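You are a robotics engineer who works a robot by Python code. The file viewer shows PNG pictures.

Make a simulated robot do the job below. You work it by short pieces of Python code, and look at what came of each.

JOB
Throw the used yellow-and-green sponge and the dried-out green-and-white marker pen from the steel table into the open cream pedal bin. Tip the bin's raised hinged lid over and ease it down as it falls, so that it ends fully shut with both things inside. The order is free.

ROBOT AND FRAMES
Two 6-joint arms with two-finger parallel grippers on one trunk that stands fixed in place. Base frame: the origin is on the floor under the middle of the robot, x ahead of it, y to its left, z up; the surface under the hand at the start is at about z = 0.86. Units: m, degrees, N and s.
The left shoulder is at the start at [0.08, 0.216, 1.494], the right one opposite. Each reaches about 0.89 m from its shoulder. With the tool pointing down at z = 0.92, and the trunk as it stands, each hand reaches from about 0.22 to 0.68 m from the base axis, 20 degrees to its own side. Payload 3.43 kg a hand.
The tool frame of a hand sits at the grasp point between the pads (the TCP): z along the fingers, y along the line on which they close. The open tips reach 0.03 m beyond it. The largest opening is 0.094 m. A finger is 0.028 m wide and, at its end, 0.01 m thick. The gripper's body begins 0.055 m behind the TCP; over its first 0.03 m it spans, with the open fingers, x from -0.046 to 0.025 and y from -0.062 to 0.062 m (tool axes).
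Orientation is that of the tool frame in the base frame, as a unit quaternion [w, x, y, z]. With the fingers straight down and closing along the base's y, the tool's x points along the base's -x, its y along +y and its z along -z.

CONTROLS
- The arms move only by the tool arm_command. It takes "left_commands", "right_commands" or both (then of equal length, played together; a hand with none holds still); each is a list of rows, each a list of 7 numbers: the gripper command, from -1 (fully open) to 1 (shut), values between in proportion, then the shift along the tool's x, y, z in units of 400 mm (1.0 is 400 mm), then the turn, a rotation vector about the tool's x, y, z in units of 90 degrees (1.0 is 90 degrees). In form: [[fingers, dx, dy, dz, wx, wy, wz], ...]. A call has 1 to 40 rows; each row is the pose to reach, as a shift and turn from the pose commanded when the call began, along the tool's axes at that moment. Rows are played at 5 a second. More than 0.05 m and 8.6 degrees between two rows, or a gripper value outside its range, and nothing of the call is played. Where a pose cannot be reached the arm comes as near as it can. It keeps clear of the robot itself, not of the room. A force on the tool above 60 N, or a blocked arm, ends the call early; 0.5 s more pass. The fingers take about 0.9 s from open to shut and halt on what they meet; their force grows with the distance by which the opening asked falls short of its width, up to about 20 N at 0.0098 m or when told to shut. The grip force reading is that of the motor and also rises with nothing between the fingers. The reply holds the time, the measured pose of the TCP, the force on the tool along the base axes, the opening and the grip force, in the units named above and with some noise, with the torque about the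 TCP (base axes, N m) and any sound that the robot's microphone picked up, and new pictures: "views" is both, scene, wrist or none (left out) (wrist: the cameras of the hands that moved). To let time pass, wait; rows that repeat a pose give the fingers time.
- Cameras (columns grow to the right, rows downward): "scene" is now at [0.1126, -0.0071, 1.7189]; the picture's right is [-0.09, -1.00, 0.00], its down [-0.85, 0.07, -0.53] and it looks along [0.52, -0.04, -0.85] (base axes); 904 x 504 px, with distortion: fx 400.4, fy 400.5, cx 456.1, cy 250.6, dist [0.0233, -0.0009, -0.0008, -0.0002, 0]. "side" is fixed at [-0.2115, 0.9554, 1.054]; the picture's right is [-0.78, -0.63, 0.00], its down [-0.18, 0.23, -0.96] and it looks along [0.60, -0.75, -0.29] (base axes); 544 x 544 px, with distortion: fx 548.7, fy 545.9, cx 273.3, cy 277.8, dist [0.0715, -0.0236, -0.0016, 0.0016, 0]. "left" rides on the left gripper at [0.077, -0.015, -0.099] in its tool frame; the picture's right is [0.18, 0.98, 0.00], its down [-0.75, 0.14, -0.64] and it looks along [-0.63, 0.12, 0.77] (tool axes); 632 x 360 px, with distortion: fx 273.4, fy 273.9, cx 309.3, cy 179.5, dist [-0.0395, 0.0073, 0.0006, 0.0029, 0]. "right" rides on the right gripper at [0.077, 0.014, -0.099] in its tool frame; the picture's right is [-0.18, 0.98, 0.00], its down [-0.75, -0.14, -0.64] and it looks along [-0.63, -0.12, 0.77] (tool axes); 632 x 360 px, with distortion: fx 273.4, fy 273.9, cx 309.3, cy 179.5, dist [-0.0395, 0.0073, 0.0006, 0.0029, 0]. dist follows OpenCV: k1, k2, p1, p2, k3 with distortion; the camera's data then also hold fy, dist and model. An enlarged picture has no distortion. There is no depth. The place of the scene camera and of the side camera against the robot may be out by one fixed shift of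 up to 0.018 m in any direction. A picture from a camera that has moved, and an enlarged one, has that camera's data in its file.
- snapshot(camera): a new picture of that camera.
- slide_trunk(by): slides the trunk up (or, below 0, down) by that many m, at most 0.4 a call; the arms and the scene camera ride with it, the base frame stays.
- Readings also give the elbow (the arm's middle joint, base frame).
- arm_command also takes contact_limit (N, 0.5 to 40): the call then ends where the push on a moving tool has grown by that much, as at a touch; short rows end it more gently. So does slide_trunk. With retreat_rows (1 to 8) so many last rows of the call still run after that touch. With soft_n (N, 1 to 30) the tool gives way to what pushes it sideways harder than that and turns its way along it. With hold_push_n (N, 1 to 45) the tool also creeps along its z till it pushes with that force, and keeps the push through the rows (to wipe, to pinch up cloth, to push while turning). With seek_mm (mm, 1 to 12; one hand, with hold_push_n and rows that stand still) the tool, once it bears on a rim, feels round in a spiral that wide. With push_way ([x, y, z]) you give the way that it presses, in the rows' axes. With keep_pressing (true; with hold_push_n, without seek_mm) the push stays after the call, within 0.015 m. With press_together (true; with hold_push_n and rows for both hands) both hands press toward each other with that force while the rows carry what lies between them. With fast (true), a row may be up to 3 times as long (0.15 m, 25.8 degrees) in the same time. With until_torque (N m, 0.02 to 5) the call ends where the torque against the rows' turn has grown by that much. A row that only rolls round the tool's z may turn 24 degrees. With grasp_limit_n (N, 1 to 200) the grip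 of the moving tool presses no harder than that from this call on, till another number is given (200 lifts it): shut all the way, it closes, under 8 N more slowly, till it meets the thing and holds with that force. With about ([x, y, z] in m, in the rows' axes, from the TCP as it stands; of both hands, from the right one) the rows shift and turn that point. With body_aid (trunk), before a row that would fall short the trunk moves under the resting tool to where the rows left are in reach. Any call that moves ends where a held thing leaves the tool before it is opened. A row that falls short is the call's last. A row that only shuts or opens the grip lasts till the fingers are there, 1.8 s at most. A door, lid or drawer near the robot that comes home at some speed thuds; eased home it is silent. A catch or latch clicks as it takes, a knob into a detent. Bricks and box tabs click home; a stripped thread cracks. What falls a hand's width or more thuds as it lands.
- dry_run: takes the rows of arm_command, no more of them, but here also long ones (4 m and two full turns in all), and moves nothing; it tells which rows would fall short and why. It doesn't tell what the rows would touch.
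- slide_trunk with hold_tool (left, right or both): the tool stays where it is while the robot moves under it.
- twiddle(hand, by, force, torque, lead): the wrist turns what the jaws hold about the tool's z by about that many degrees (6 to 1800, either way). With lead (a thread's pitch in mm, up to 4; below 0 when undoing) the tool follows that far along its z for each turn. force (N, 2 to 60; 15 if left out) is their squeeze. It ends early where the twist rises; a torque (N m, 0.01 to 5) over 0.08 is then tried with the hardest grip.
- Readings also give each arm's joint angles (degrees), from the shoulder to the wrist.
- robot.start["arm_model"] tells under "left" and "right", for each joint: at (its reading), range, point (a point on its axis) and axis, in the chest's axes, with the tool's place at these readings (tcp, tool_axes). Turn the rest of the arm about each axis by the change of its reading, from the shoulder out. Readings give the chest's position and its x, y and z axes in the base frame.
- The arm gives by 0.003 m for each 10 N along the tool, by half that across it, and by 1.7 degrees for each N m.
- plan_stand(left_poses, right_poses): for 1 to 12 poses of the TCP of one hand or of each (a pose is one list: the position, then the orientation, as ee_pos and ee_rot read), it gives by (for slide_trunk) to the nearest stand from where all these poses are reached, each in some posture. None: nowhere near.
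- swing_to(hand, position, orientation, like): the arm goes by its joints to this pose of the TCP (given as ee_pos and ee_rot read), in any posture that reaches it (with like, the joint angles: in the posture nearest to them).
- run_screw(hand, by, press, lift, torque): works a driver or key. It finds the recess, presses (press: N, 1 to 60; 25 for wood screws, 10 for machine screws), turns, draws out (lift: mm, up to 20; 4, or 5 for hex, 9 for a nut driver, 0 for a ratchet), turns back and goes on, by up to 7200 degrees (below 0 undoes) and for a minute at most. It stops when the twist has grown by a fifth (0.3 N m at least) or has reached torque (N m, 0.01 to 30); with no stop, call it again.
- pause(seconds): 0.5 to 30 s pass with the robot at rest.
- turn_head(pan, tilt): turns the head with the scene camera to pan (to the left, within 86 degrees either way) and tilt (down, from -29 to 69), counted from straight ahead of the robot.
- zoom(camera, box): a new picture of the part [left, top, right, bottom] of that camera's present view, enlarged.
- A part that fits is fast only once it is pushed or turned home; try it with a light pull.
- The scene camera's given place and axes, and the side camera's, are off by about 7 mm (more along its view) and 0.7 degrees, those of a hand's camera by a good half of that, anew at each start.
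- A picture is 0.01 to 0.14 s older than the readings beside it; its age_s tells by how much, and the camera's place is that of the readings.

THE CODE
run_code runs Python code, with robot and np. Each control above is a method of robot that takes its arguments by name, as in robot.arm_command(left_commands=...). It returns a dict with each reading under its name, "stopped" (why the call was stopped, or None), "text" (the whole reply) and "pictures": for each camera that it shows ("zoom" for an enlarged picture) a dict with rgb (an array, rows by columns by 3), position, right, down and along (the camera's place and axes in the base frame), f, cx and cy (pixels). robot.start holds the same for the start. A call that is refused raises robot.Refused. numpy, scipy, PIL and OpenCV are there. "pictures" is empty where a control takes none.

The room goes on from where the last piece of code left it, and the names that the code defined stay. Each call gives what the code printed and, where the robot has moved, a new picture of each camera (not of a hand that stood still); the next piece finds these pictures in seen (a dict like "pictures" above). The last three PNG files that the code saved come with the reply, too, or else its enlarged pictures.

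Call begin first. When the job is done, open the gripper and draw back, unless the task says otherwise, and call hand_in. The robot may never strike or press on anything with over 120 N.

Request:
begin()

```text
The code runs in /workdir/runs/start0.
t: 0.0
left_ee_pos: [0.5992, 0.2169, 1.0886]
left_ee_rot: [0.0, 0.001, 1.0, 0.0]
left_contact_force: [1.1, -0.1, 0.3]
left_moment: [0.01, 0.05, -0.01]
left_gripper_width: 0.0943
left_grasp_force: 0.0
left_joint angles: [0.1, 30.3, 0.0, 83.7, 0.0, -114.1, -0.1]
left_elbow: [0.2952, 0.2176, 1.2007]
right_ee_pos: [0.5255, -0.3312, 1.0473]
right_ee_rot: [0.0, 0.001, 1.0, 0.0]
right_contact_force: [0.3, 0.1, 0.5]
right_moment: [0.01, 0.01, -0.01]
right_gripper_width: 0.0938
right_grasp_force: 0.0
right_joint angles: [14.5, 18.9, 0.0, 94.1, 0.0, -113.0, -14.5]
right_elbow: [0.2264, -0.2529, 1.1595]
trunk travel left (down, up): [-0.825, 0.015]
chest position: [0.0008, 0.0008, 1.4934]
chest axes: [[1.0, 0.0004, -0.0003], [-0.0004, 1.0, 0.0], [0.0003, 0.0, 1.0]]
head pan, tilt: [-4.9, 58.2]
at 0 s; pictures: scene, right, left, side
```

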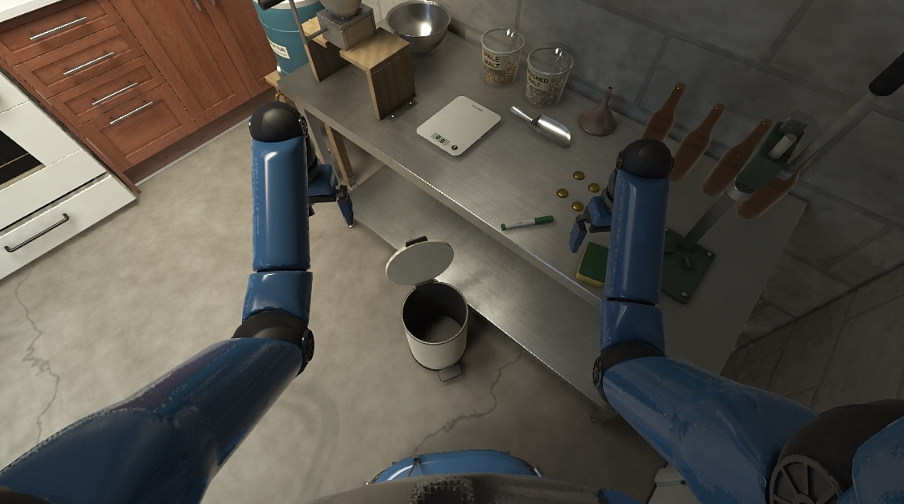

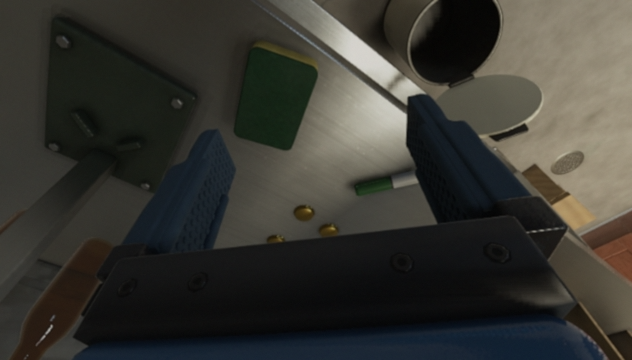

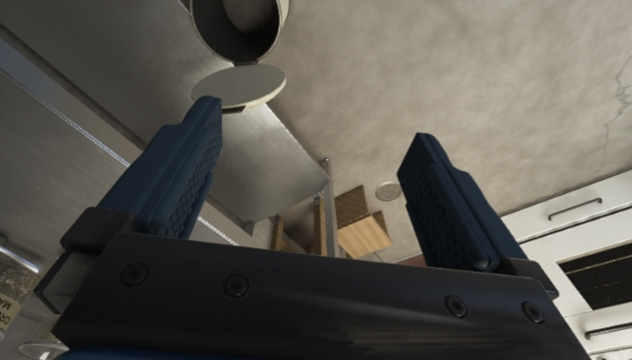

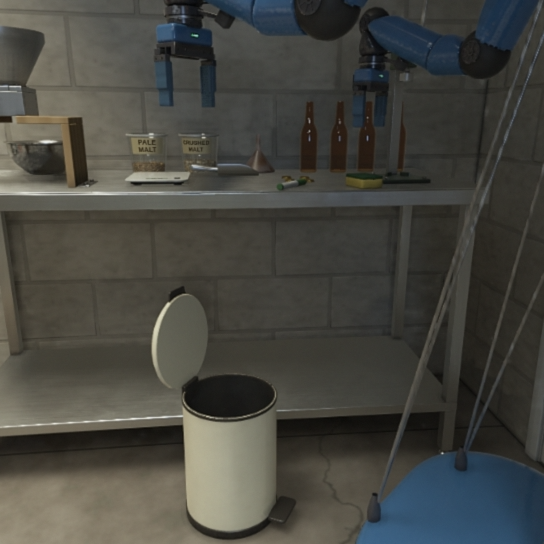

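```python
import json
s=robot.start
print([k for k in s.keys()])
for k,v in s['pictures'].items():
    print(k,{a:(b if a!='rgb' else b.shape) for a,b in v.items()})
print(s['arm_model'])
z1=robot.zoom(camera='scene',box=[360,215,510,395])
z2=robot.zoom(camera='scene',box=[480,170,660,310])
z3=robot.zoom(camera='side',box=[120,270,340,544])
for z in (z1,z2,z3):
    print({a:(b if a!='rgb' else b.shape) for a,b in z['pictures']['zoom'].items()})
```

```text
['stopped', 'text', 't', 'left_ee_pos', 'left_ee_rot', 'left_contact_force', 'left_moment', 'left_gripper_width', 'left_grasp_force', 'left_joint angles', 'left_elbow', 'right_ee_pos', 'right_ee_rot', 'right_contact_force', 'right_moment', 'right_gripper_width', 'right_grasp_force', 'right_joint angles', 'right_elbow', 'trunk travel left (down, up)', 'chest position', 'chest axes', 'head pan, tilt', 'pictures', 'arm_model']
scene {'position': array([ 0.1126, -0.0071,  1.7189]), 'right': array([-0.0852, -0.9964,  0.    ]), 'down': array([-0.8474,  0.0725, -0.526 ]), 'along': array([ 0.5241, -0.0448, -0.8505]), 'f': 400.4, 'cx': 456.1, 'cy': 250.6, 'fy': 400.5, 'dist': array([ 0.0233, -0.0009, -0.0008, -0.0002,  0.    ]), 'model': 'radial', 'age_s': 0.108, 'rgb': (504, 904, 3)}
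right {'position': array([ 0.4484, -0.3161,  1.1459]), 'right': array([ 1.843e-01,  9.828e-01, -7.000e-04]), 'down': array([ 0.7534, -0.1408,  0.6423]), 'along': array([ 0.6312, -0.1189, -0.7665]), 'f': 273.4, 'cx': 309.3, 'cy': 179.5, 'fy': 273.9, 'dist': array([-0.0395,  0.0073,  0.0006,  0.0029,  0.    ]), 'model': 'radial', 'age_s': 0.107, 'rgb': (360, 632, 3)}
left {'position': array([0.5213, 0.2017, 1.1886]), 'right': array([-1.858e-01,  9.826e-01,  5.000e-04]), 'down': array([0.7536, 0.1422, 0.6417]), 'along': array([ 0.6305,  0.1197, -0.7669]), 'f': 273.4, 'cx': 309.3, 'cy': 179.5, 'fy': 273.9, 'dist': array([-0.0395,  0.0073,  0.0006,  0.0029,  0.    ]), 'model': 'radial', 'age_s': 0.102, 'rgb': (360, 632, 3)}
side {'position': array([-0.2115,  0.9554,  1.054 ]), 'right': array([-0.7799, -0.6259,  0.    ]), 'down': array([-0.1818,  0.2265, -0.9569]), 'along': array([ 0.599 , -0.7463, -0.2904]), 'f': 548.7, 'cx': 273.3, 'cy': 277.8, 'fy': 545.9, 'dist': array([ 0.0715, -0.0236, -0.0016,  0.0016,  0.    ]), 'model': 'radial', 'age_s': 0.095, 'rgb': (544, 544, 3)}
{'left': {'at': [0.1, 30.34, 0.0, 83.74, 0.0, -114.07, -0.08], 'range': [[-107.0, 107.0], [-66.0, 124.0], [0.0, 0.0], [2.0, 147.0], [-164.0, 164.0], [-115.0, 115.0], [-172.0, 172.0]], 'point': [[0.0796, 0.2157, 0.1021], [0.0796, 0.2157, 0.0002], [0.1345, 0.2158, -0.0936], [0.2947, 0.216, -0.2938], [0.4026, 0.2162, -0.2861], [0.5997, 0.2166, -0.198], [0.5997, 0.2166, -0.268]], 'axis': [[-0.0003, 0.0, 1.0], [0.0018, -1.0, 0.0], [0.0, 0.0, 0.0], [0.0018, -1.0, 0.0], [-0.9129, -0.0017, -0.4082], [0.0018, -1.0, 0.0], [-0.0003, 0.0, 1.0]], 'slides': [False, False, False, False, False, False, False], 'tcp': [0.5998, 0.2166, -0.403], 'tool_axes': [[-1.0, -0.0004, -0.0003], [-0.0004, 1.0, 0.0], [0.0003, 0.0, -1.0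]]}, 'right': {'at': [14.52, 18.92, 0.0, 94.11, 0.0, -113.04, -14.54], 'range': [[-107.0, 107.0], [-66.0, 124.0], [0.0, 0.0], [2.0, 147.0], [-164.0, 164.0], [-115.0, 115.0], [-172.0, 172.0]], 'point': [[0.0796, -0.2156, 0.1021], [0.0796, -0.2156, 0.0002], [0.1138, -0.2244, -0.1026], [0.2273, -0.2538, -0.3306], [0.3319, -0.2809, -0.3248], [0.5243, -0.3307, -0.2403], [0.5243, -0.3307, -0.3103]], 'axis': [[0.0003, 0.0, -1.0], [-0.2507, -0.9681, 0.0], [0.0, 0.0, 0.0], [-0.2507, -0.9681, 0.0], [0.8908, -0.2307, 0.3916], [-0.2507, -0.9681, 0.0], [0.0003, -0.0001, -1.0]], 'slides': [False, False, False, False, False, False, False], 'tcp': [0.5243, -0.3307, -0.4453], 'tool_axes': [[-1.0, -0.0004, -0.0003], [-0.0004, 1.0, -0.0001], [0.0003, -0.0001, -1.0]]}}
{'position': array([ 0.1126, -0.0071,  1.7189]), 'right': array([-0.0852, -0.9964,  0.    ]), 'down': array([-0.8474,  0.0725, -0.526 ]), 'along': array([ 0.5241, -0.0448, -0.8505]), 'f': 1129.0, 'cx': 511.2, 'cy': 100.2, 'age_s': 0.108, 'rgb': (506, 904, 3)}
{'position': array([ 0.1126, -0.0071,  1.7189]), 'right': array([-0.0852, -0.9964,  0.    ]), 'down': array([-0.8474,  0.0725, -0.526 ]), 'along': array([ 0.5241, -0.0448, -0.8505]), 'f': 1449.7, 'cx': 41.7, 'cy': 291.4, 'age_s': 0.108, 'rgb': (506, 904, 3)}
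{'position': array([-0.2115,  0.9554,  1.054 ]), 'right': array([-0.7799, -0.6259,  0.    ]), 'down': array([-0.1818,  0.2265, -0.9569]), 'along': array([ 0.599 , -0.7463, -0.2904]), 'f': 1097.7, 'cx': 358.0, 'cy': 15.6, 'age_s': 0.095, 'rgb': (544, 544, 3)}
at 0 s; pictures: 002_zoom.png, 003_zoom.png, 004_zoom.png
```

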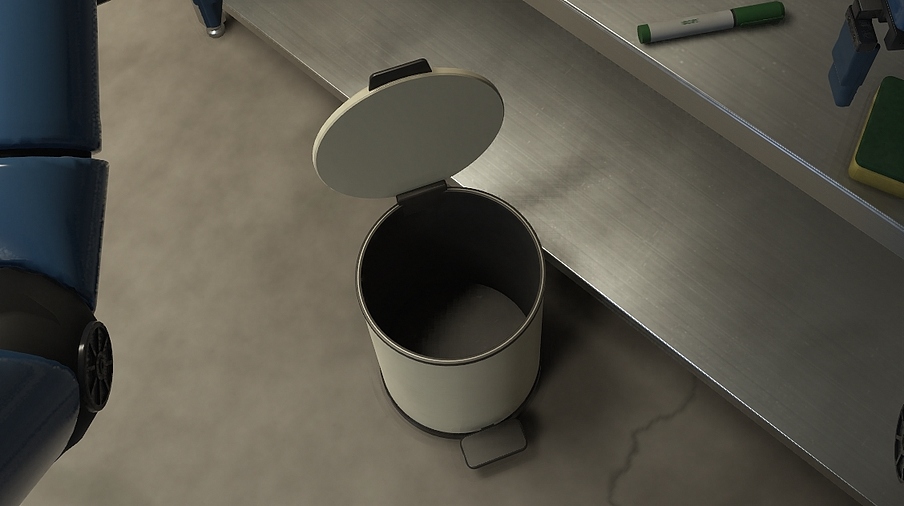

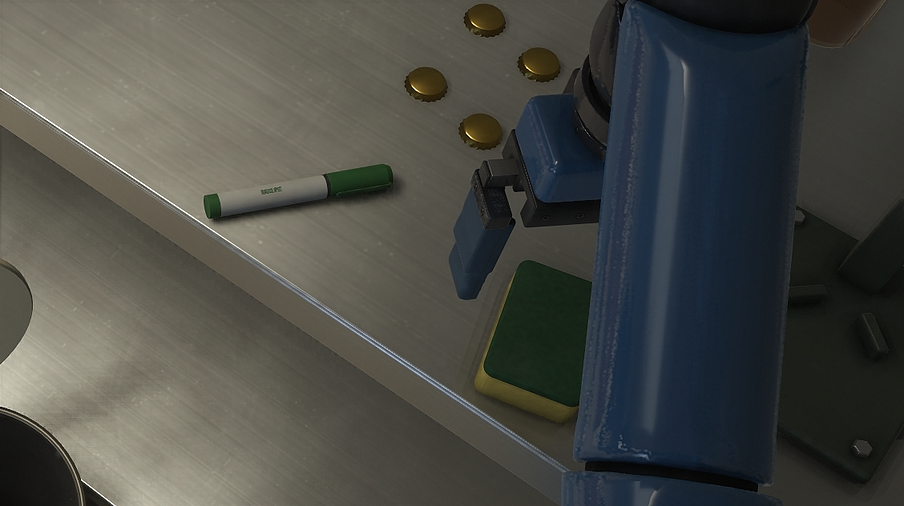

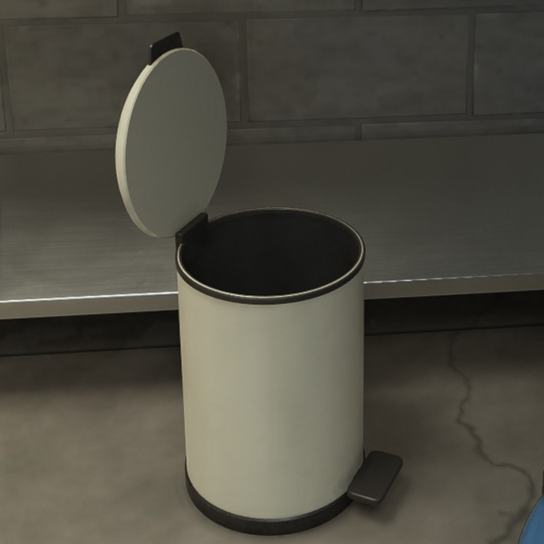

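```python
import cv2
from scipy.spatial.transform import Rotation as Rot
from scipy.optimize import least_squares
from PIL import Image
np.set_printoptions(precision=4,suppress=True)
def ray(p,u,v):
    fy=p.get('fy',p['f'])
    if 'dist' in p:
        K=np.array([[p['f'],0,p['cx']],[0,fy,p['cy']],[0,0,1]])
        x,y=cv2.undistortPoints(np.array([[[u,v]]],float),K,np.array(p['dist']))[0,0]
    else:
        x,y=(u-p['cx'])/p['f'],(v-p['cy'])/fy
    d=x*np.array(p['right'])+y*np.array(p['down'])+np.array(p['along'])
    return np.array(p['position']),d/np.linalg.norm(d)
def proj(p,X):
    X=np.atleast_2d(X)-np.array(p['position'])
    c=np.stack([X@p['right'],X@p['down'],X@p['along']],1)
    fy=p.get('fy',p['f'])
    K=np.array([[p['f'],0,p['cx']],[0,fy,p['cy']],[0,0,1]])
    return cv2.projectPoints(c,np.zeros(3),np.zeros(3),K,np.array(p.get('dist',np.zeros(5)),float))[0][:,0]
def onz(p,u,v,z):
    o,d=ray(p,u,v); return o+d*(z-o[2])/d[2]
def tri(*obs):
    A=np.zeros((3,3));b=np.zeros(3);rs=[]
    for p,u,v in obs:
        o,d=ray(p,u,v);M=np.eye(3)-np.outer(d,d);A+=M;b+=M@o;rs.append((o,M))
    X=np.linalg.solve(A,b)
    return X,np.array([np.linalg.norm(M@(X-o)) for o,M in rs])
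Z1,Z2,Z3=[z['pictures']['zoom'] for z in (z1,z2,z3)]
S=s['pictures']
print('tab top L',tri((Z1,372,74),(Z3,151,45)))
print('tab top R',tri((Z1,425,59),(Z3,179,32)))
print('hinge L',tri((Z1,398,197),(Z3,178,233)))
print('hinge R',tri((Z1,444,181),(Z3,206,213)))
print('pedal',tri((Z1,494,443),(Z3,376,477)))
print('pen ends',tri((Z2,207,207),(S['side'],281,187)),tri((Z2,391,177),(S['side'],304,180),(S['right'],356,189)))
for z in (0.86,0.87):
    print(z,onz(Z2,207,207,z),onz(Z2,391,177,z),onz(S['right'],356,189,z))
for z in (0.885,0.895):
    print('sponge',z,[onz(S['right'],u,v,z) for u,v in [(252,44),(319,67),(291,152),(233,134)]], onz(Z2,521,258,z),onz(Z2,481,370,z))
# rim fit
rim1=[(357,275),(365,235),(385,208),(500,197),(530,225),(546,270),(535,315),(500,352),(450,365),(400,350),(370,318)]
rim3=[(176,255),(190,279),(230,297),(270,301),(320,292),(355,272),(365,247),(345,224),(310,211),(270,208),(230,213)]
def res(q):
    r=[]
    for P,pts in((Z1,rim1),(Z3,rim3)):
        for u,v in pts:
            X=onz(P,u,v,q[2]); r.append(np.hypot(*(X[:2]-q[:2]))-q[3])
    return r
f=least_squares(res,[0.5,0,0.35,0.1]);print(f.x,np.round(f.fun,4))
```

```text
tab top L (array([0.8334, 0.0882, 0.6154]), array([0.0089, 0.0089]))
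tab top R (array([0.8497, 0.0258, 0.6141]), array([0.0091, 0.0091]))
hinge L (array([0.8063, 0.0821, 0.3541]), array([0.0076, 0.0076]))
hinge R (array([0.8231, 0.0179, 0.3537]), array([0.01, 0.01]))
pedal (array([ 0.5536, -0.0236,  0.0268]), array([0.0087, 0.0087]))
pen ends (array([ 0.6864, -0.1803,  0.8687]), array([0.0104, 0.0104])) (array([ 0.6988, -0.3059,  0.8751]), array([0.0077, 0.008 , 0.0058]))
0.86 [ 0.7032 -0.1775  0.86  ] [ 0.7182 -0.3156  0.86  ] [ 0.713  -0.2992  0.86  ]
0.87 [ 0.6963 -0.1755  0.87  ] [ 0.7112 -0.312   0.87  ] [ 0.7037 -0.2998  0.87  ]
sponge 0.885 [array([ 0.4997, -0.3779,  0.885 ]), array([ 0.5308, -0.3227,  0.885 ]), array([ 0.6189, -0.3697,  0.885 ]), array([ 0.5838, -0.4271,  0.885 ])] [ 0.6253 -0.381   0.885 ] [ 0.5417 -0.3323  0.885 ]
sponge 0.895 [array([ 0.4978, -0.3755,  0.895 ]), array([ 0.5276, -0.3224,  0.895 ]), array([ 0.6124, -0.3676,  0.895 ]), array([ 0.5786, -0.4228,  0.895 ])] [ 0.6192 -0.3765  0.895 ] [ 0.5366 -0.3284  0.895 ]
[0.7012 0.0176 0.3342 0.125 ] [ 0.0032  0.0102  0.014   0.0054 -0.0006 -0.0041 -0.0067 -0.0054 -0.0049
 -0.0046 -0.0032 -0.0098 -0.0104 -0.0038  0.0022  0.006   0.0088  0.0093
  0.0039 -0.     -0.0042 -0.0054]
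at 0 s; pictures: none, as the robot has not moved
```

```python
last=dict(s)
G={'left':-1.0,'right':-1.0}
def upd(r):
    for k,v in r.items():
        if k not in('pictures',): last[k]=v
    return r
def q2R(q): return Rot.from_quat([q[1],q[2],q[3],q[0]])
def R2q(R):
    x=R.as_quat(); return [float(x[3]),float(x[0]),float(x[1]),float(x[2])]
RD=q2R([0,0,1,0])
def ori(yaw=0,pitch=90,roll=0):
    # yaw about base z, pitch = degrees below horizontal (90 = straight down), roll about tool z
    return Rot.from_euler('z',yaw,degrees=True)*Rot.from_euler('y',pitch-90,degrees=True)*RD*Rot.from_euler('z',roll,degrees=True)
def pose(h): return np.array(last[h+'_ee_pos']),q2R(last[h+'_ee_rot'])
def row(h,p,R,g,base=None):
    p0,R0=base or pose(h)
    return [float(g)]+list(map(float,R0.inv().apply(np.array(p)-p0)/0.4))+list(map(float,(R0.inv()*R).as_rotvec(degrees=True)/90))
def path(h,wps,g=None,step=0.03,astep=6):
    p0,R0=pose(h);rows=[];pa,Ra=p0,R0
    g=G[h] if g is None else g
    for p,R in wps:
        p=np.array(p,float);R=Ra if R is None else R
        rv=(Ra.inv()*R).as_rotvec()
        n=max(1,int(np.ceil(max(np.linalg.norm(p-pa)/step,np.degrees(np.linalg.norm(rv))/astep))))
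        for i in range(1,n+1):
            rows.append(row(h,pa+(p-pa)*i/n,Ra*Rot.from_rotvec(rv*i/n),g))
        pa,Ra=p,R
    return rows
def rep(r,hs=('left','right')):
    print('t',r.get('t'),'stopped',r.get('stopped'),'chest z',last['chest position'][2])
    for h in hs:
        print(' ',h,'pos',last[h+'_ee_pos'],'z-axis',pose(h)[1].apply([0,0,1]),'F',last[h+'_contact_force'],'M',last[h+'_moment'],'w',last[h+'_gripper_width'],'gf',last[h+'_grasp_force'],'J',last[h+'_joint angles'],'elb',last[h+'_elbow'])
    ex=[l for l in r['text'].split('\n') if not l.startswith(('t:','left_','right_','trunk tr','chest','head pan'))]
    if ex: print('  >>',ex)
def go(h,wps,g=None,step=0.03,astep=6,**kw):
    rows=path(h,wps,g,step,astep)
    if g is not None: G[h]=g
    r=upd(robot.arm_command(**{h+'_commands':rows},**kw));rep(r,(h,));return r
def dry(h,wps,step=0.05,astep=8):
    r=robot.dry_run(**{h+'_commands':path(h,wps,None,step,astep)});print(r['text']);return r
def grip(h,g,n=3,**kw):
    G[h]=g
    r=upd(robot.arm_command(**{h+'_commands':[[g,0,0,0,0,0,0]]*n},**kw));rep(r,(h,));return r
def trunk(by,**kw):
    r=upd(robot.slide_trunk(by=by,**kw));rep(r);return r
def zoom(c,box): return robot.zoom(camera=c,box=box)['pictures']['zoom']
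def snap(c): return robot.snapshot(camera=c)['pictures'][c]
print(ori(0,45).apply([0,0,1]))
print('table edge',[onz(S['scene'],u,v,0.86) for u,v in[(310,100),(440,191),(560,274)]],onz(Z2,0,90,0.86),onz(Z2,560,467,0.86))
print('edge right cam',onz(S['right'],250,0,0.86),onz(S['right'],405,113,0.86))
dry('right',[([0.556,-0.373,1.0],ori(-29.3)),([0.556,-0.373,0.885],None)])
r=go('right',[([0.556,-0.373,1.0],ori(-29.3))],views='both')
```

```text
[ 0.7071  0.     -0.7071]
table edge [array([1.2564, 0.3725, 0.86  ]), array([ 0.8394, -0.0244,  0.86  ]), array([ 0.5537, -0.2983,  0.86  ])] [ 0.8244 -0.0361  0.86  ] [ 0.4799 -0.3756  0.86  ]
edge right cam [ 0.469  -0.3743  0.86  ] [ 0.6069 -0.2354  0.86  ]
every row is in reach
t 1.6 stopped None chest z 1.4934
  right pos [0.5554, -0.3732, 0.9999] z-axis [-0.0034  0.0029 -1.    ] F [0.8, -0.4, -0.4] M [-0.03, 0.02, 0.03] w 0.0938 gf 0.0 J [18.4, 24.3, 0.0, 77.1, 0.2, -101.6, 10.9] elb [0.2541, -0.2722, 1.1798]
  >> ["right joints allow a turn about the tool's z of: [160.0, -180.0]"]
at 2 s; pictures: scene, right, side
```

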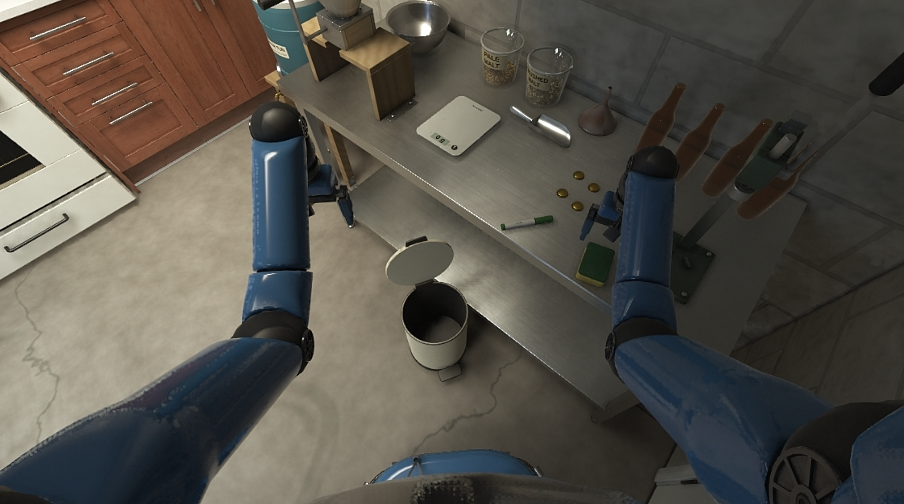

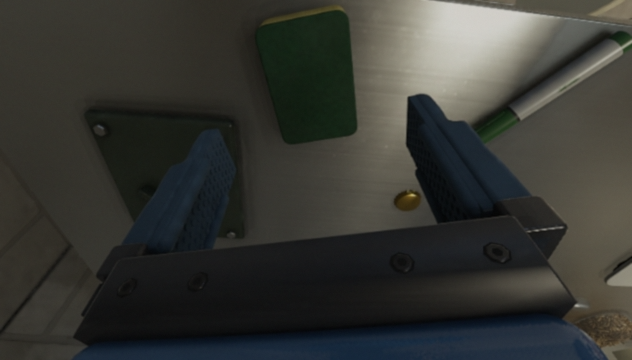

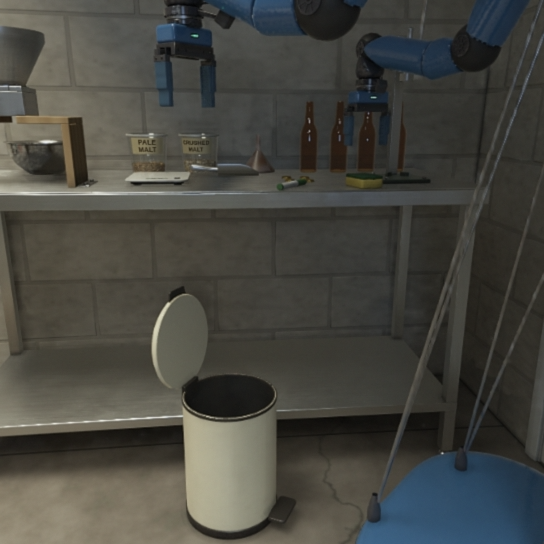

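```python
A=S['right'];B=seen['right']
print('bolt1',tri((A,63,42),(B,100,130)))
print('bolt2',tri((A,177,103),(B,230,124)))
print('bolt3',tri((A,145,186),(B,231,235)))
print('cap',tri((A,304,213),(B,407,200)))
for a,b in zip([(252,44),(319,67),(291,152),(233,134)],[(254,27),(349,9),(358,134),(284,145)]):
    print(tri((A,*a),(B,*b)),onz(B,*b,0.89))
print('pen',onz(B,622,40,0.87),onz(B,515,112,0.87))
zz=zoom('right',[200,0,420,160])
print(robot.plan_stand(right_poses=[[0.68,0.02,0.42]+R2q(ori(20,60))]))
print(robot.plan_stand(right_poses=[[0.68,0.02,0.42]+R2q(ori(20,75))]))
print(robot.plan_stand(right_poses=[[0.70,-0.24,0.88]+R2q(ori(0,90))]))
```

```text
bolt1 (array([ 0.4634, -0.5528,  0.8775]), array([0., 0.]))
bolt2 (array([ 0.541 , -0.4677,  0.8729]), array([0.009, 0.009]))
bolt3 (array([ 0.641 , -0.5759,  0.8771]), array([0.0004, 0.0004]))
cap (array([ 0.7892, -0.3898,  0.8198]), array([0.0003, 0.0003]))
(array([ 0.499 , -0.3772,  0.8887]), array([0.0002, 0.0002])) [ 0.499 -0.377  0.89 ]
(array([ 0.5345, -0.322 ,  0.8741]), array([0.001, 0.001])) [ 0.532  -0.3213  0.89  ]
(array([ 0.6079, -0.3664,  0.902 ]), array([0.0002, 0.0002])) [ 0.6148 -0.3692  0.89  ]
(array([ 0.5802, -0.4243,  0.8927]), array([0.0006, 0.0006])) [ 0.5818 -0.4262  0.89  ]
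pen [ 0.6873 -0.167   0.87  ] [ 0.6986 -0.25    0.87  ]
{'stopped': None, 'text': 'by: -0.8', 'by': -0.8, 'pictures': {}}
{'stopped': None, 'text': 'by: -0.8', 'by': -0.8, 'pictures': {}}
{'stopped': None, 'text': 'by: -0.3', 'by': -0.3, 'pictures': {}}
at 2 s; pictures: scene, side, 008_zoom.png
```

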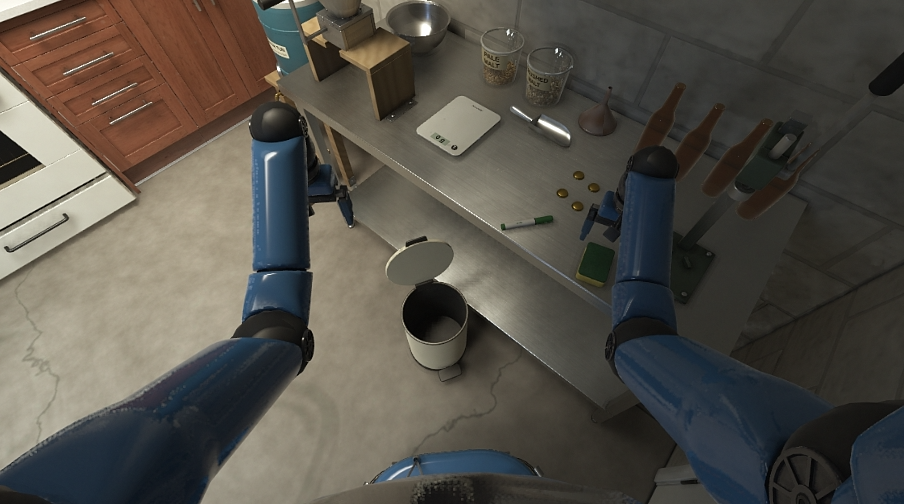

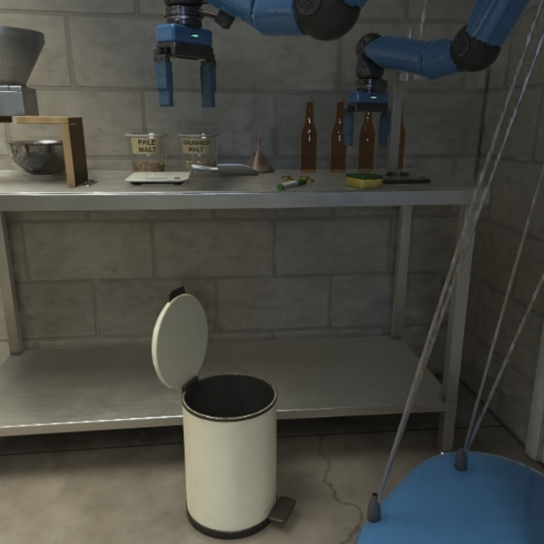

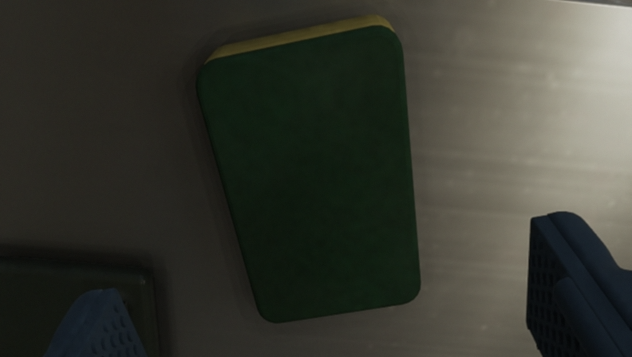

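```python
r=go('right',[([0.557,-0.3735,0.935],ori(-30))],step=0.02)
r=go('right',[([0.557,-0.3735,0.897],ori(-30))],step=0.01,contact_limit=5,views='wrist')
Image.fromarray(r['pictures']['right']['rgb']).save('a.png')
if not r['stopped']:
    r=grip('right',1,n=4,grasp_limit_n=10,views='both')
```

```text
t 3.0 stopped None chest z 1.4934
  right pos [0.5572, -0.3728, 0.9344] z-axis [ 0.0028 -0.0049 -1.    ] F [0.0, -0.2, 0.1] M [-0.03, 0.0, 0.02] w 0.0938 gf 0.1 J [18.2, 24.5, 0.0, 65.2, -0.2, -89.4, 11.5] elb [0.2582, -0.2742, 1.1792]
  >> ["right joints allow a turn about the tool's z of: [160.0, -180.0]"]
t 4.9 stopped None chest z 1.4934
  right pos [0.5558, -0.3731, 0.898] z-axis [ 0.0019 -0.0005 -1.    ] F [0.4, -0.1, 0.4] M [0.02, 0.0, 0.05] w 0.0938 gf 0.1 J [18.3, 26.0, 0.0, 56.0, 0.1, -81.9, 11.7] elb [0.2629, -0.2751, 1.1839]
  >> ["right joints allow a turn about the tool's z of: [160.0, -180.0]"]
t 8.0 stopped None chest z 1.4934
  right pos [0.5559, -0.3733, 0.8981] z-axis [-0.0014  0.0024 -1.    ] F [0.5, 0.2, 0.4] M [0.0, 0.0, -0.03] w 0.049 gf 7.0 J [18.3, 26.2, 0.0, 55.7, 0.0, -81.9, 11.7] elb [0.2645, -0.2767, 1.1865]
  >> ["right joints allow a turn about the tool's z of: [160.0, -180.0]"]
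at 8 s; pictures: scene, right, side, a.png
```

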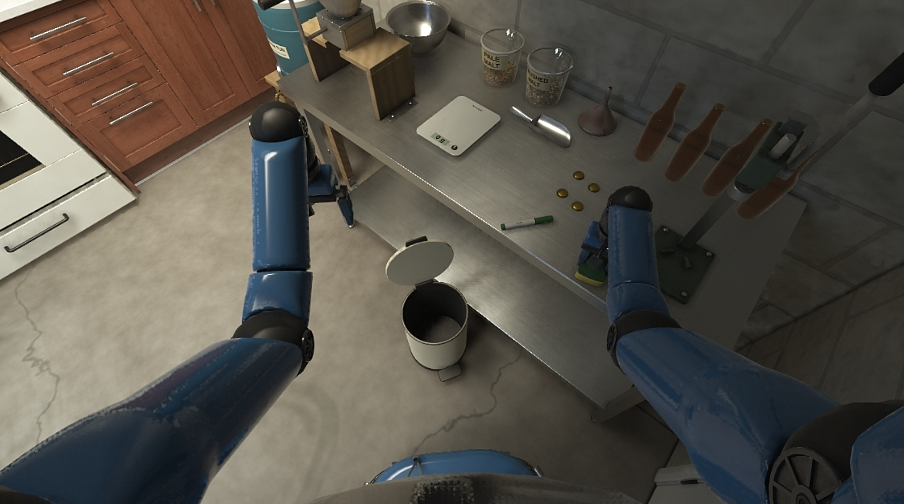

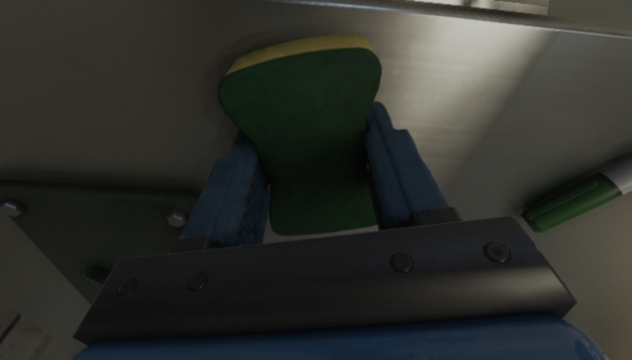

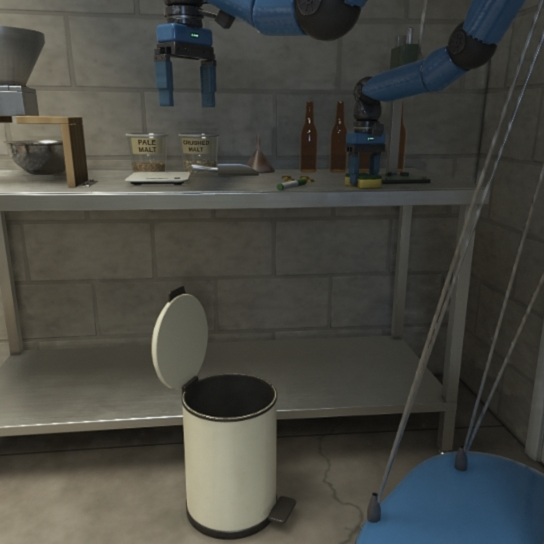

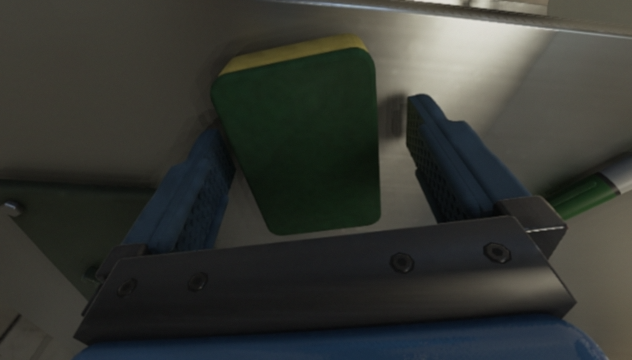

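```python
r=go('right',[([0.556,-0.373,0.99],None)],step=0.02)
r=go('left',[([0.52,0.33,1.09],ori(0,80))])
r=go('right',[([0.54,-0.04,1.02],ori(20,80))],views='both')
```

```text
t 9.5 stopped None chest z 1.4934
  right pos [0.5555, -0.3719, 0.9892] z-axis [ 0.0019 -0.0005 -1.    ] F [0.5, 0.5, -0.2] M [0.02, -0.04, 0.03] w 0.0452 gf 8.3 J [18.3, 24.0, 0.0, 75.7, 0.0, -99.5, 11.8] elb [0.2517, -0.2696, 1.1789]
  >> ["right joints allow a turn about the tool's z of: [160.0, -180.0]"]
t 11.1 stopped None chest z 1.4934
  left pos [0.5217, 0.3282, 1.0923] z-axis [ 0.1753 -0.0022 -0.9845] F [-0.8, -0.6, -0.6] M [0.01, 0.01, 0.01] w 0.0943 gf 0.1 J [15.7, 15.5, 0.0, 106.9, 3.1, -112.7, -14.4] elb [0.2067, 0.2533, 1.1556]
  >> ["left joints allow a turn about the tool's z of: [150.0, -180.0]"]
t 14.0 stopped None chest z 1.4928
  right pos [0.5417, -0.0409, 1.0209] z-axis [ 0.1618  0.0582 -0.9851] F [-0.5, -0.9, -0.3] M [0.01, -0.01, 0.03] w 0.0415 gf 8.3 J [-20.8, 17.5, 0.0, 90.6, 0.0, -98.1, 1.2] elb [0.2116, -0.1634, 1.158]
  >> ["right joints allow a turn about the tool's z of: [170.0, -170.0]"]
at 14 s; pictures: scene, right, left, side
```

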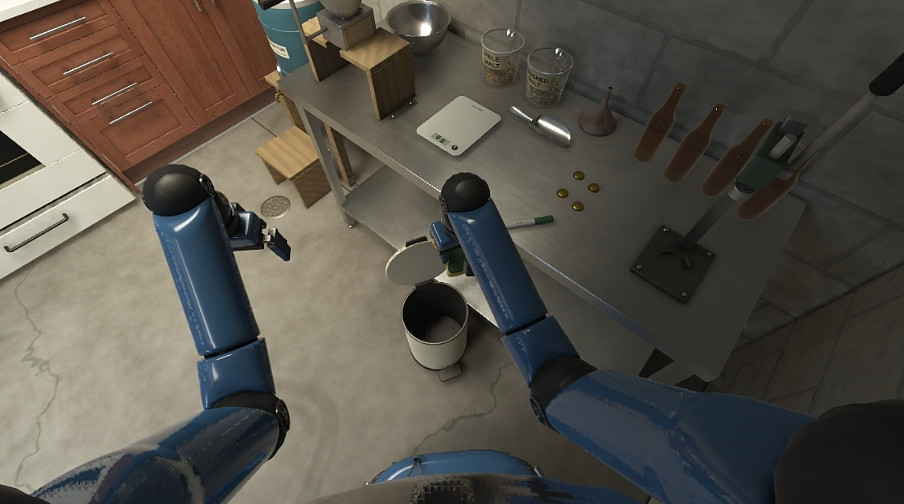

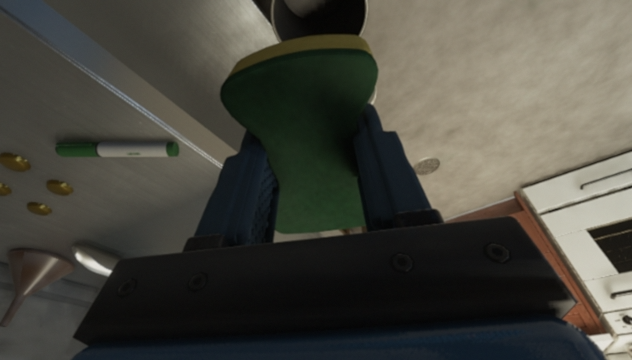

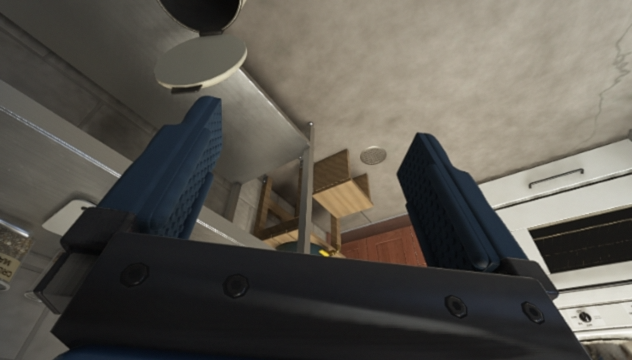

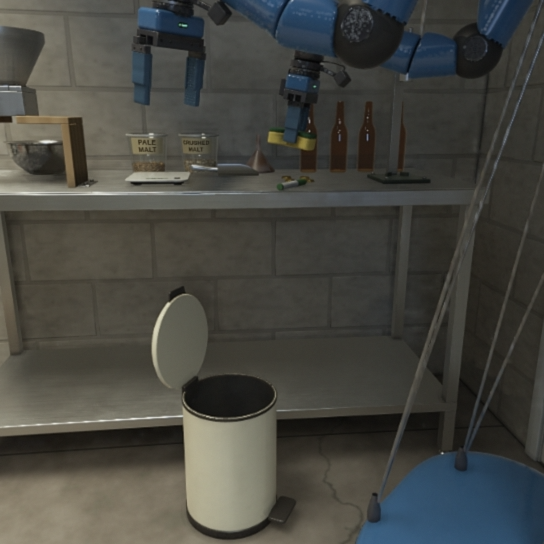

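```python
V1=dict(seen)
r=trunk(-0.35)
r=go('left',[([0.52,0.30,0.74],ori(-35,85))],views='both')
```

```text
t 18.6 stopped None chest z 1.1442
  left pos [0.5195, 0.3291, 0.741] z-axis [ 0.1753 -0.0002 -0.9845] F [-0.1, -0.4, 1.5] M [-0.02, 0.02, 0.03] w 0.0943 gf 0.1 J [15.7, 15.5, 0.0, 106.8, 3.0, -112.5, -14.4] elb [0.2065, 0.2524, 0.8051]
  right pos [0.5409, -0.0426, 0.6706] z-axis [ 0.1622  0.0562 -0.9852] F [0.2, 0.4, 0.1] M [0.03, -0.02, -0.01] w 0.0415 gf 8.4 J [-20.8, 17.6, 0.0, 90.4, -0.2, -98.1, 1.1] elb [0.2149, -0.1654, 0.8119]
t 19.7 stopped None chest z 1.1443
  left pos [0.5206, 0.3116, 0.7388] z-axis [ 0.1209 -0.038  -0.9919] F [-0.7, -0.2, -0.6] M [-0.01, 0.02, 0.01] w 0.0943 gf 0.2 J [14.0, 16.7, 0.0, 104.6, 4.3, -115.2, -32.5] elb [0.2185, 0.2481, 0.8098]
  >> ['left hand out of reach, approached as far as the arm can: row 4 (row 4: joint 5 at its end (1 is at the shoulder); short by 0.003 m and 3.0 degrees)', "left joints allow a turn about the tool's z of: [140.0, -200.0]"]
at 20 s; pictures: scene, right, left, side
```

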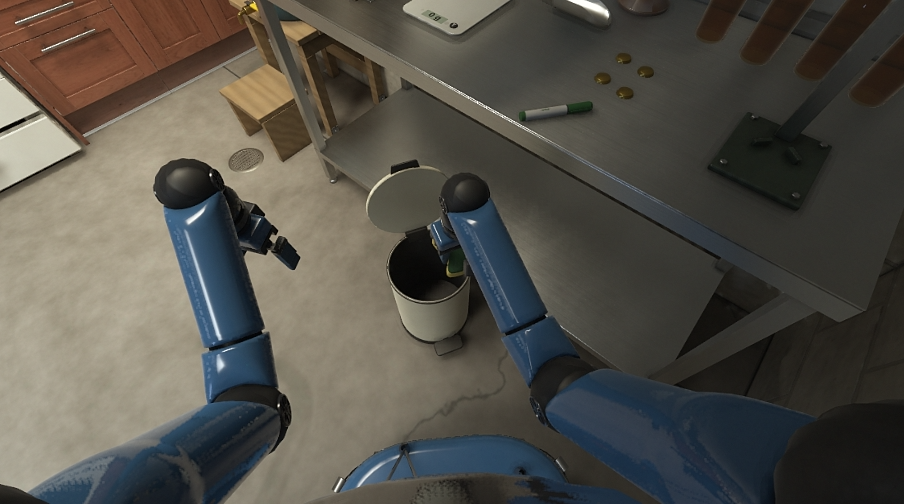

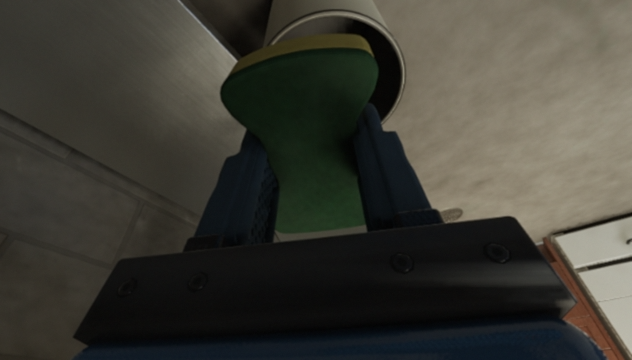

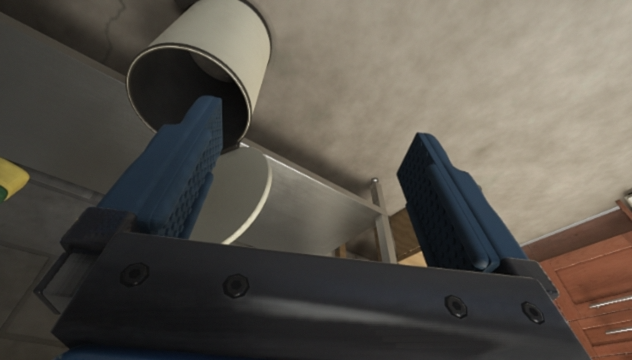

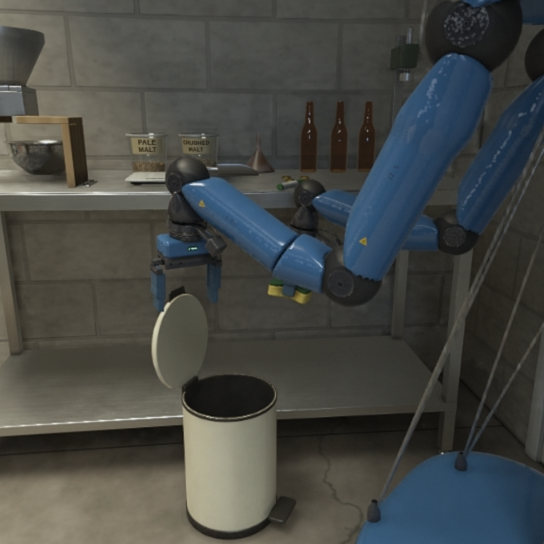

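```python
V2=dict(seen)
rimL=[(127,85),(134,62),(152,48),(175,44),(205,52),(232,72),(249,100),(250,122),(135,110)]
rimR=[(275,38),(300,19),(335,10),(370,20),(395,45),(406,75),(400,100)]
rimR0=[(409,46),(412,66),(425,81),(445,87),(490,57),(502,28),(500,7),(425,8)]
def res(q):
    r=[]
    for P,pts in((V2['left'],rimL),(V2['right'],rimR),(S['right'],rimR0)):
        for u,v in pts:
            X=onz(P,u,v,q[2]); r.append(np.hypot(*(X[:2]-q[:2]))-q[3])
    return r
f=least_squares(res,[0.7,0,0.35,0.1]);print(f.x,np.round(f.fun,4))
r=go('left',[([0.54,0.30,0.74],ori(-45,65))],views='wrist')
```

```text
[0.6908 0.0313 0.3487 0.1241] [ 0.0011  0.002   0.004   0.006   0.0053  0.0023 -0.0013 -0.0054 -0.0013
  0.0014  0.0017  0.0018 -0.0022 -0.0057 -0.0023 -0.0031 -0.0064 -0.0039
  0.0008  0.0104  0.003  -0.0003 -0.0029 -0.0051]
t 21.3 stopped None chest z 1.1443
  left pos [0.5417, 0.301, 0.7395] z-axis [ 0.3017 -0.2974 -0.9058] F [0.5, 0.6, 0.7] M [-0.01, -0.04, 0.01] w 0.0943 gf 0.0 J [20.2, 14.9, 0.0, 104.0, 23.5, -106.1, -55.8] elb [0.2012, 0.261, 0.8052]
  >> ["left joints allow a turn about the tool's z of: [110.0, -220.0]"]
at 21 s; pictures: scene, left, side
```

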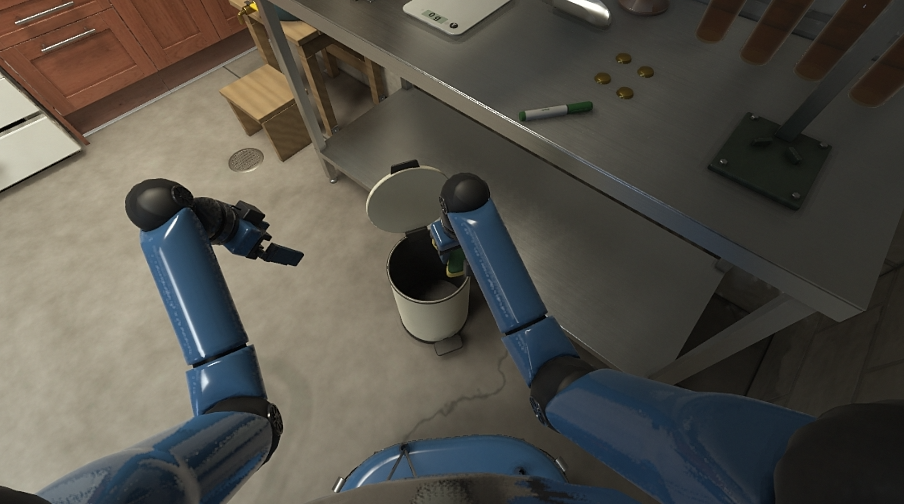

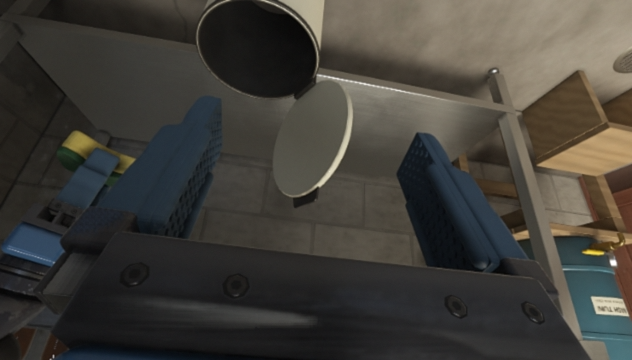

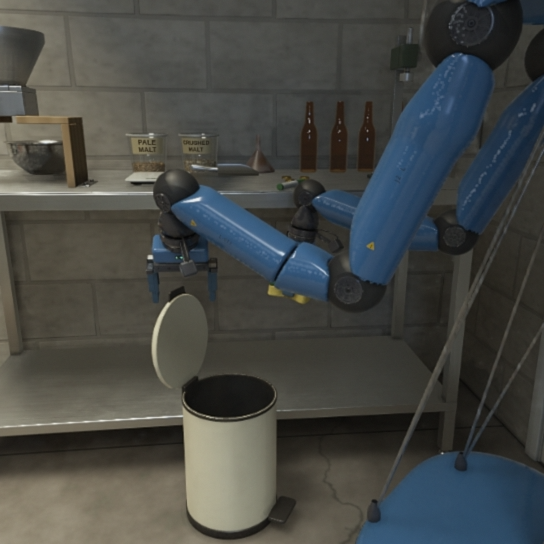

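```python
V3=dict(seen)
ZL1=zoom('left',[180,0,400,220])
r=trunk(-0.22)
dry('right',[([0.675,0.025,0.45],ori(21,68)),([0.68,0.027,0.39],ori(21,68))])
r=go('right',[([0.675,0.025,0.45],ori(21,68))],step=0.02,views='both')
```

```text
t 24.5 stopped None chest z 0.9242
  left pos [0.5419, 0.3027, 0.5211] z-axis [ 0.3021 -0.2972 -0.9058] F [0.3, 0.4, -0.3] M [-0.02, 0.05, 0.04] w 0.0943 gf 0.2 J [20.1, 15.0, 0.0, 103.9, 23.5, -106.1, -55.6] elb [0.2026, 0.2609, 0.586]
  right pos [0.5417, -0.0402, 0.4495] z-axis [ 0.1622  0.0562 -0.9852] F [-0.5, -0.6, -0.4] M [-0.01, 0.01, 0.0] w 0.0415 gf 9.1 J [-20.8, 17.6, 0.0, 90.3, -0.2, -98.0, 1.2] elb [0.2181, -0.1633, 0.5901]
every row is in reach
t 26.6 stopped None chest z 0.9241
  right pos [0.6738, 0.0249, 0.4516] z-axis [ 0.35    0.1355 -0.9269] F [-0.1, 0.1, 0.1] M [-0.02, 0.01, -0.05] w 0.0415 gf 8.1 J [-22.2, 36.2, 0.0, 58.1, -0.4, -72.3, 0.9] elb [0.3065, -0.1248, 0.6548]
  >> ["right joints allow a turn about the tool's z of: [170.0, -170.0]"]
at 27 s; pictures: scene, right, left, side, 026_zoom.png
```

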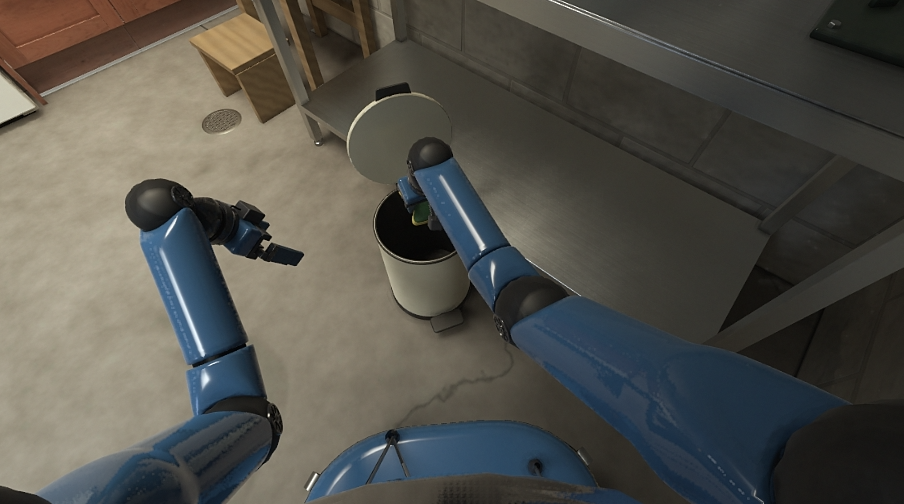

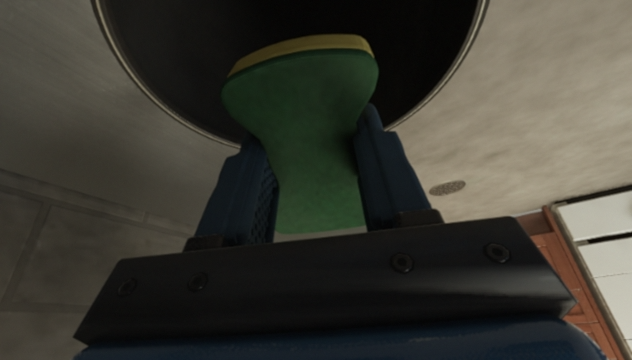

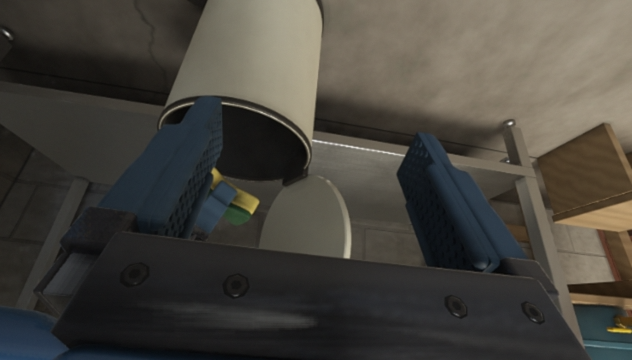

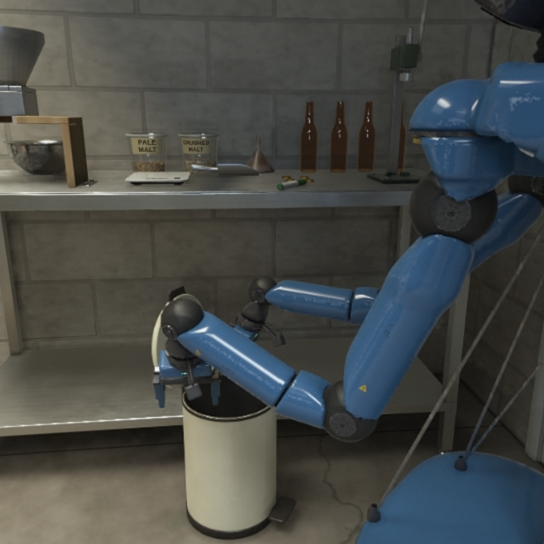

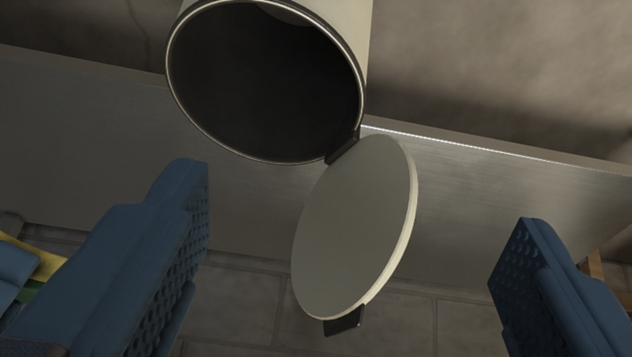

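```python
V4=dict(seen)
r=trunk(-0.03)
r=go('right',[([0.678,0.027,0.365],ori(21,68))],step=0.015,contact_limit=5,views='wrist')
Image.fromarray(r['pictures']['right']['rgb']).save('a.png')
if not r['stopped']:
    r=grip('right',-1,n=6,views='wrist')
    Image.fromarray(r['pictures']['right']['rgb']).save('b.png')
    r=go('right',[([0.67,0.025,0.50],ori(21,75))],step=0.02,views='both')
```

```text
t 27.5 stopped None chest z 0.8962
  left pos [0.5422, 0.301, 0.4913] z-axis [ 0.3021 -0.2972 -0.9058] F [0.6, 0.5, -0.4] M [0.03, 0.01, -0.01] w 0.0943 gf 0.0 J [20.1, 15.0, 0.0, 103.9, 23.5, -106.0, -55.6] elb [0.2027, 0.2601, 0.5548]
  right pos [0.6734, 0.0232, 0.4211] z-axis [ 0.35    0.1355 -0.9269] F [-0.6, 0.6, 0.6] M [-0.02, 0.01, 0.02] w 0.0415 gf 8.9 J [-22.1, 36.3, 0.0, 57.8, -0.4, -72.1, 0.9] elb [0.3054, -0.1206, 0.6245]
t 30.3 stopped None chest z 0.8962
  right pos [0.6788, 0.0276, 0.3651] z-axis [ 0.35    0.1355 -0.9269] F [0.3, -0.4, -0.1] M [0.01, -0.01, -0.03] w 0.0415 gf 8.4 J [-22.3, 40.1, 0.0, 40.9, -0.5, -58.9, 1.1] elb [0.3201, -0.1165, 0.6425]
  >> ["right joints allow a turn about the tool's z of: [170.0, -170.0]"]
t 32.2 stopped None chest z 0.8962
  right pos [0.6797, 0.0289, 0.3655] z-axis [ 0.35    0.1355 -0.9269] F [1.0, -0.1, -0.4] M [0.0, 0.04, -0.04] w 0.0937 gf 0.1 J [-22.3, 40.2, 0.0, 40.6, -0.5, -58.7, 1.2] elb [0.3202, -0.1168, 0.6439]
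  >> ["right joints allow a turn about the tool's z of: [170.0, -170.0]", 'heard: thud']
t 34.1 stopped None chest z 0.8962
  right pos [0.6687, 0.022, 0.4999] z-axis [ 0.2435  0.1009 -0.9646] F [0.4, -1.4, 0.1] M [0.0, -0.03, -0.01] w 0.0937 gf 0.1 J [-22.1, 41.1, 0.0, 64.7, 0.0, -90.7, 1.3] elb [0.327, -0.1152, 0.6484]
  >> ["right joints allow a turn about the tool's z of: [170.0, -170.0]"]
at 34 s; pictures: scene, right, left, side, a.png, b.png
```

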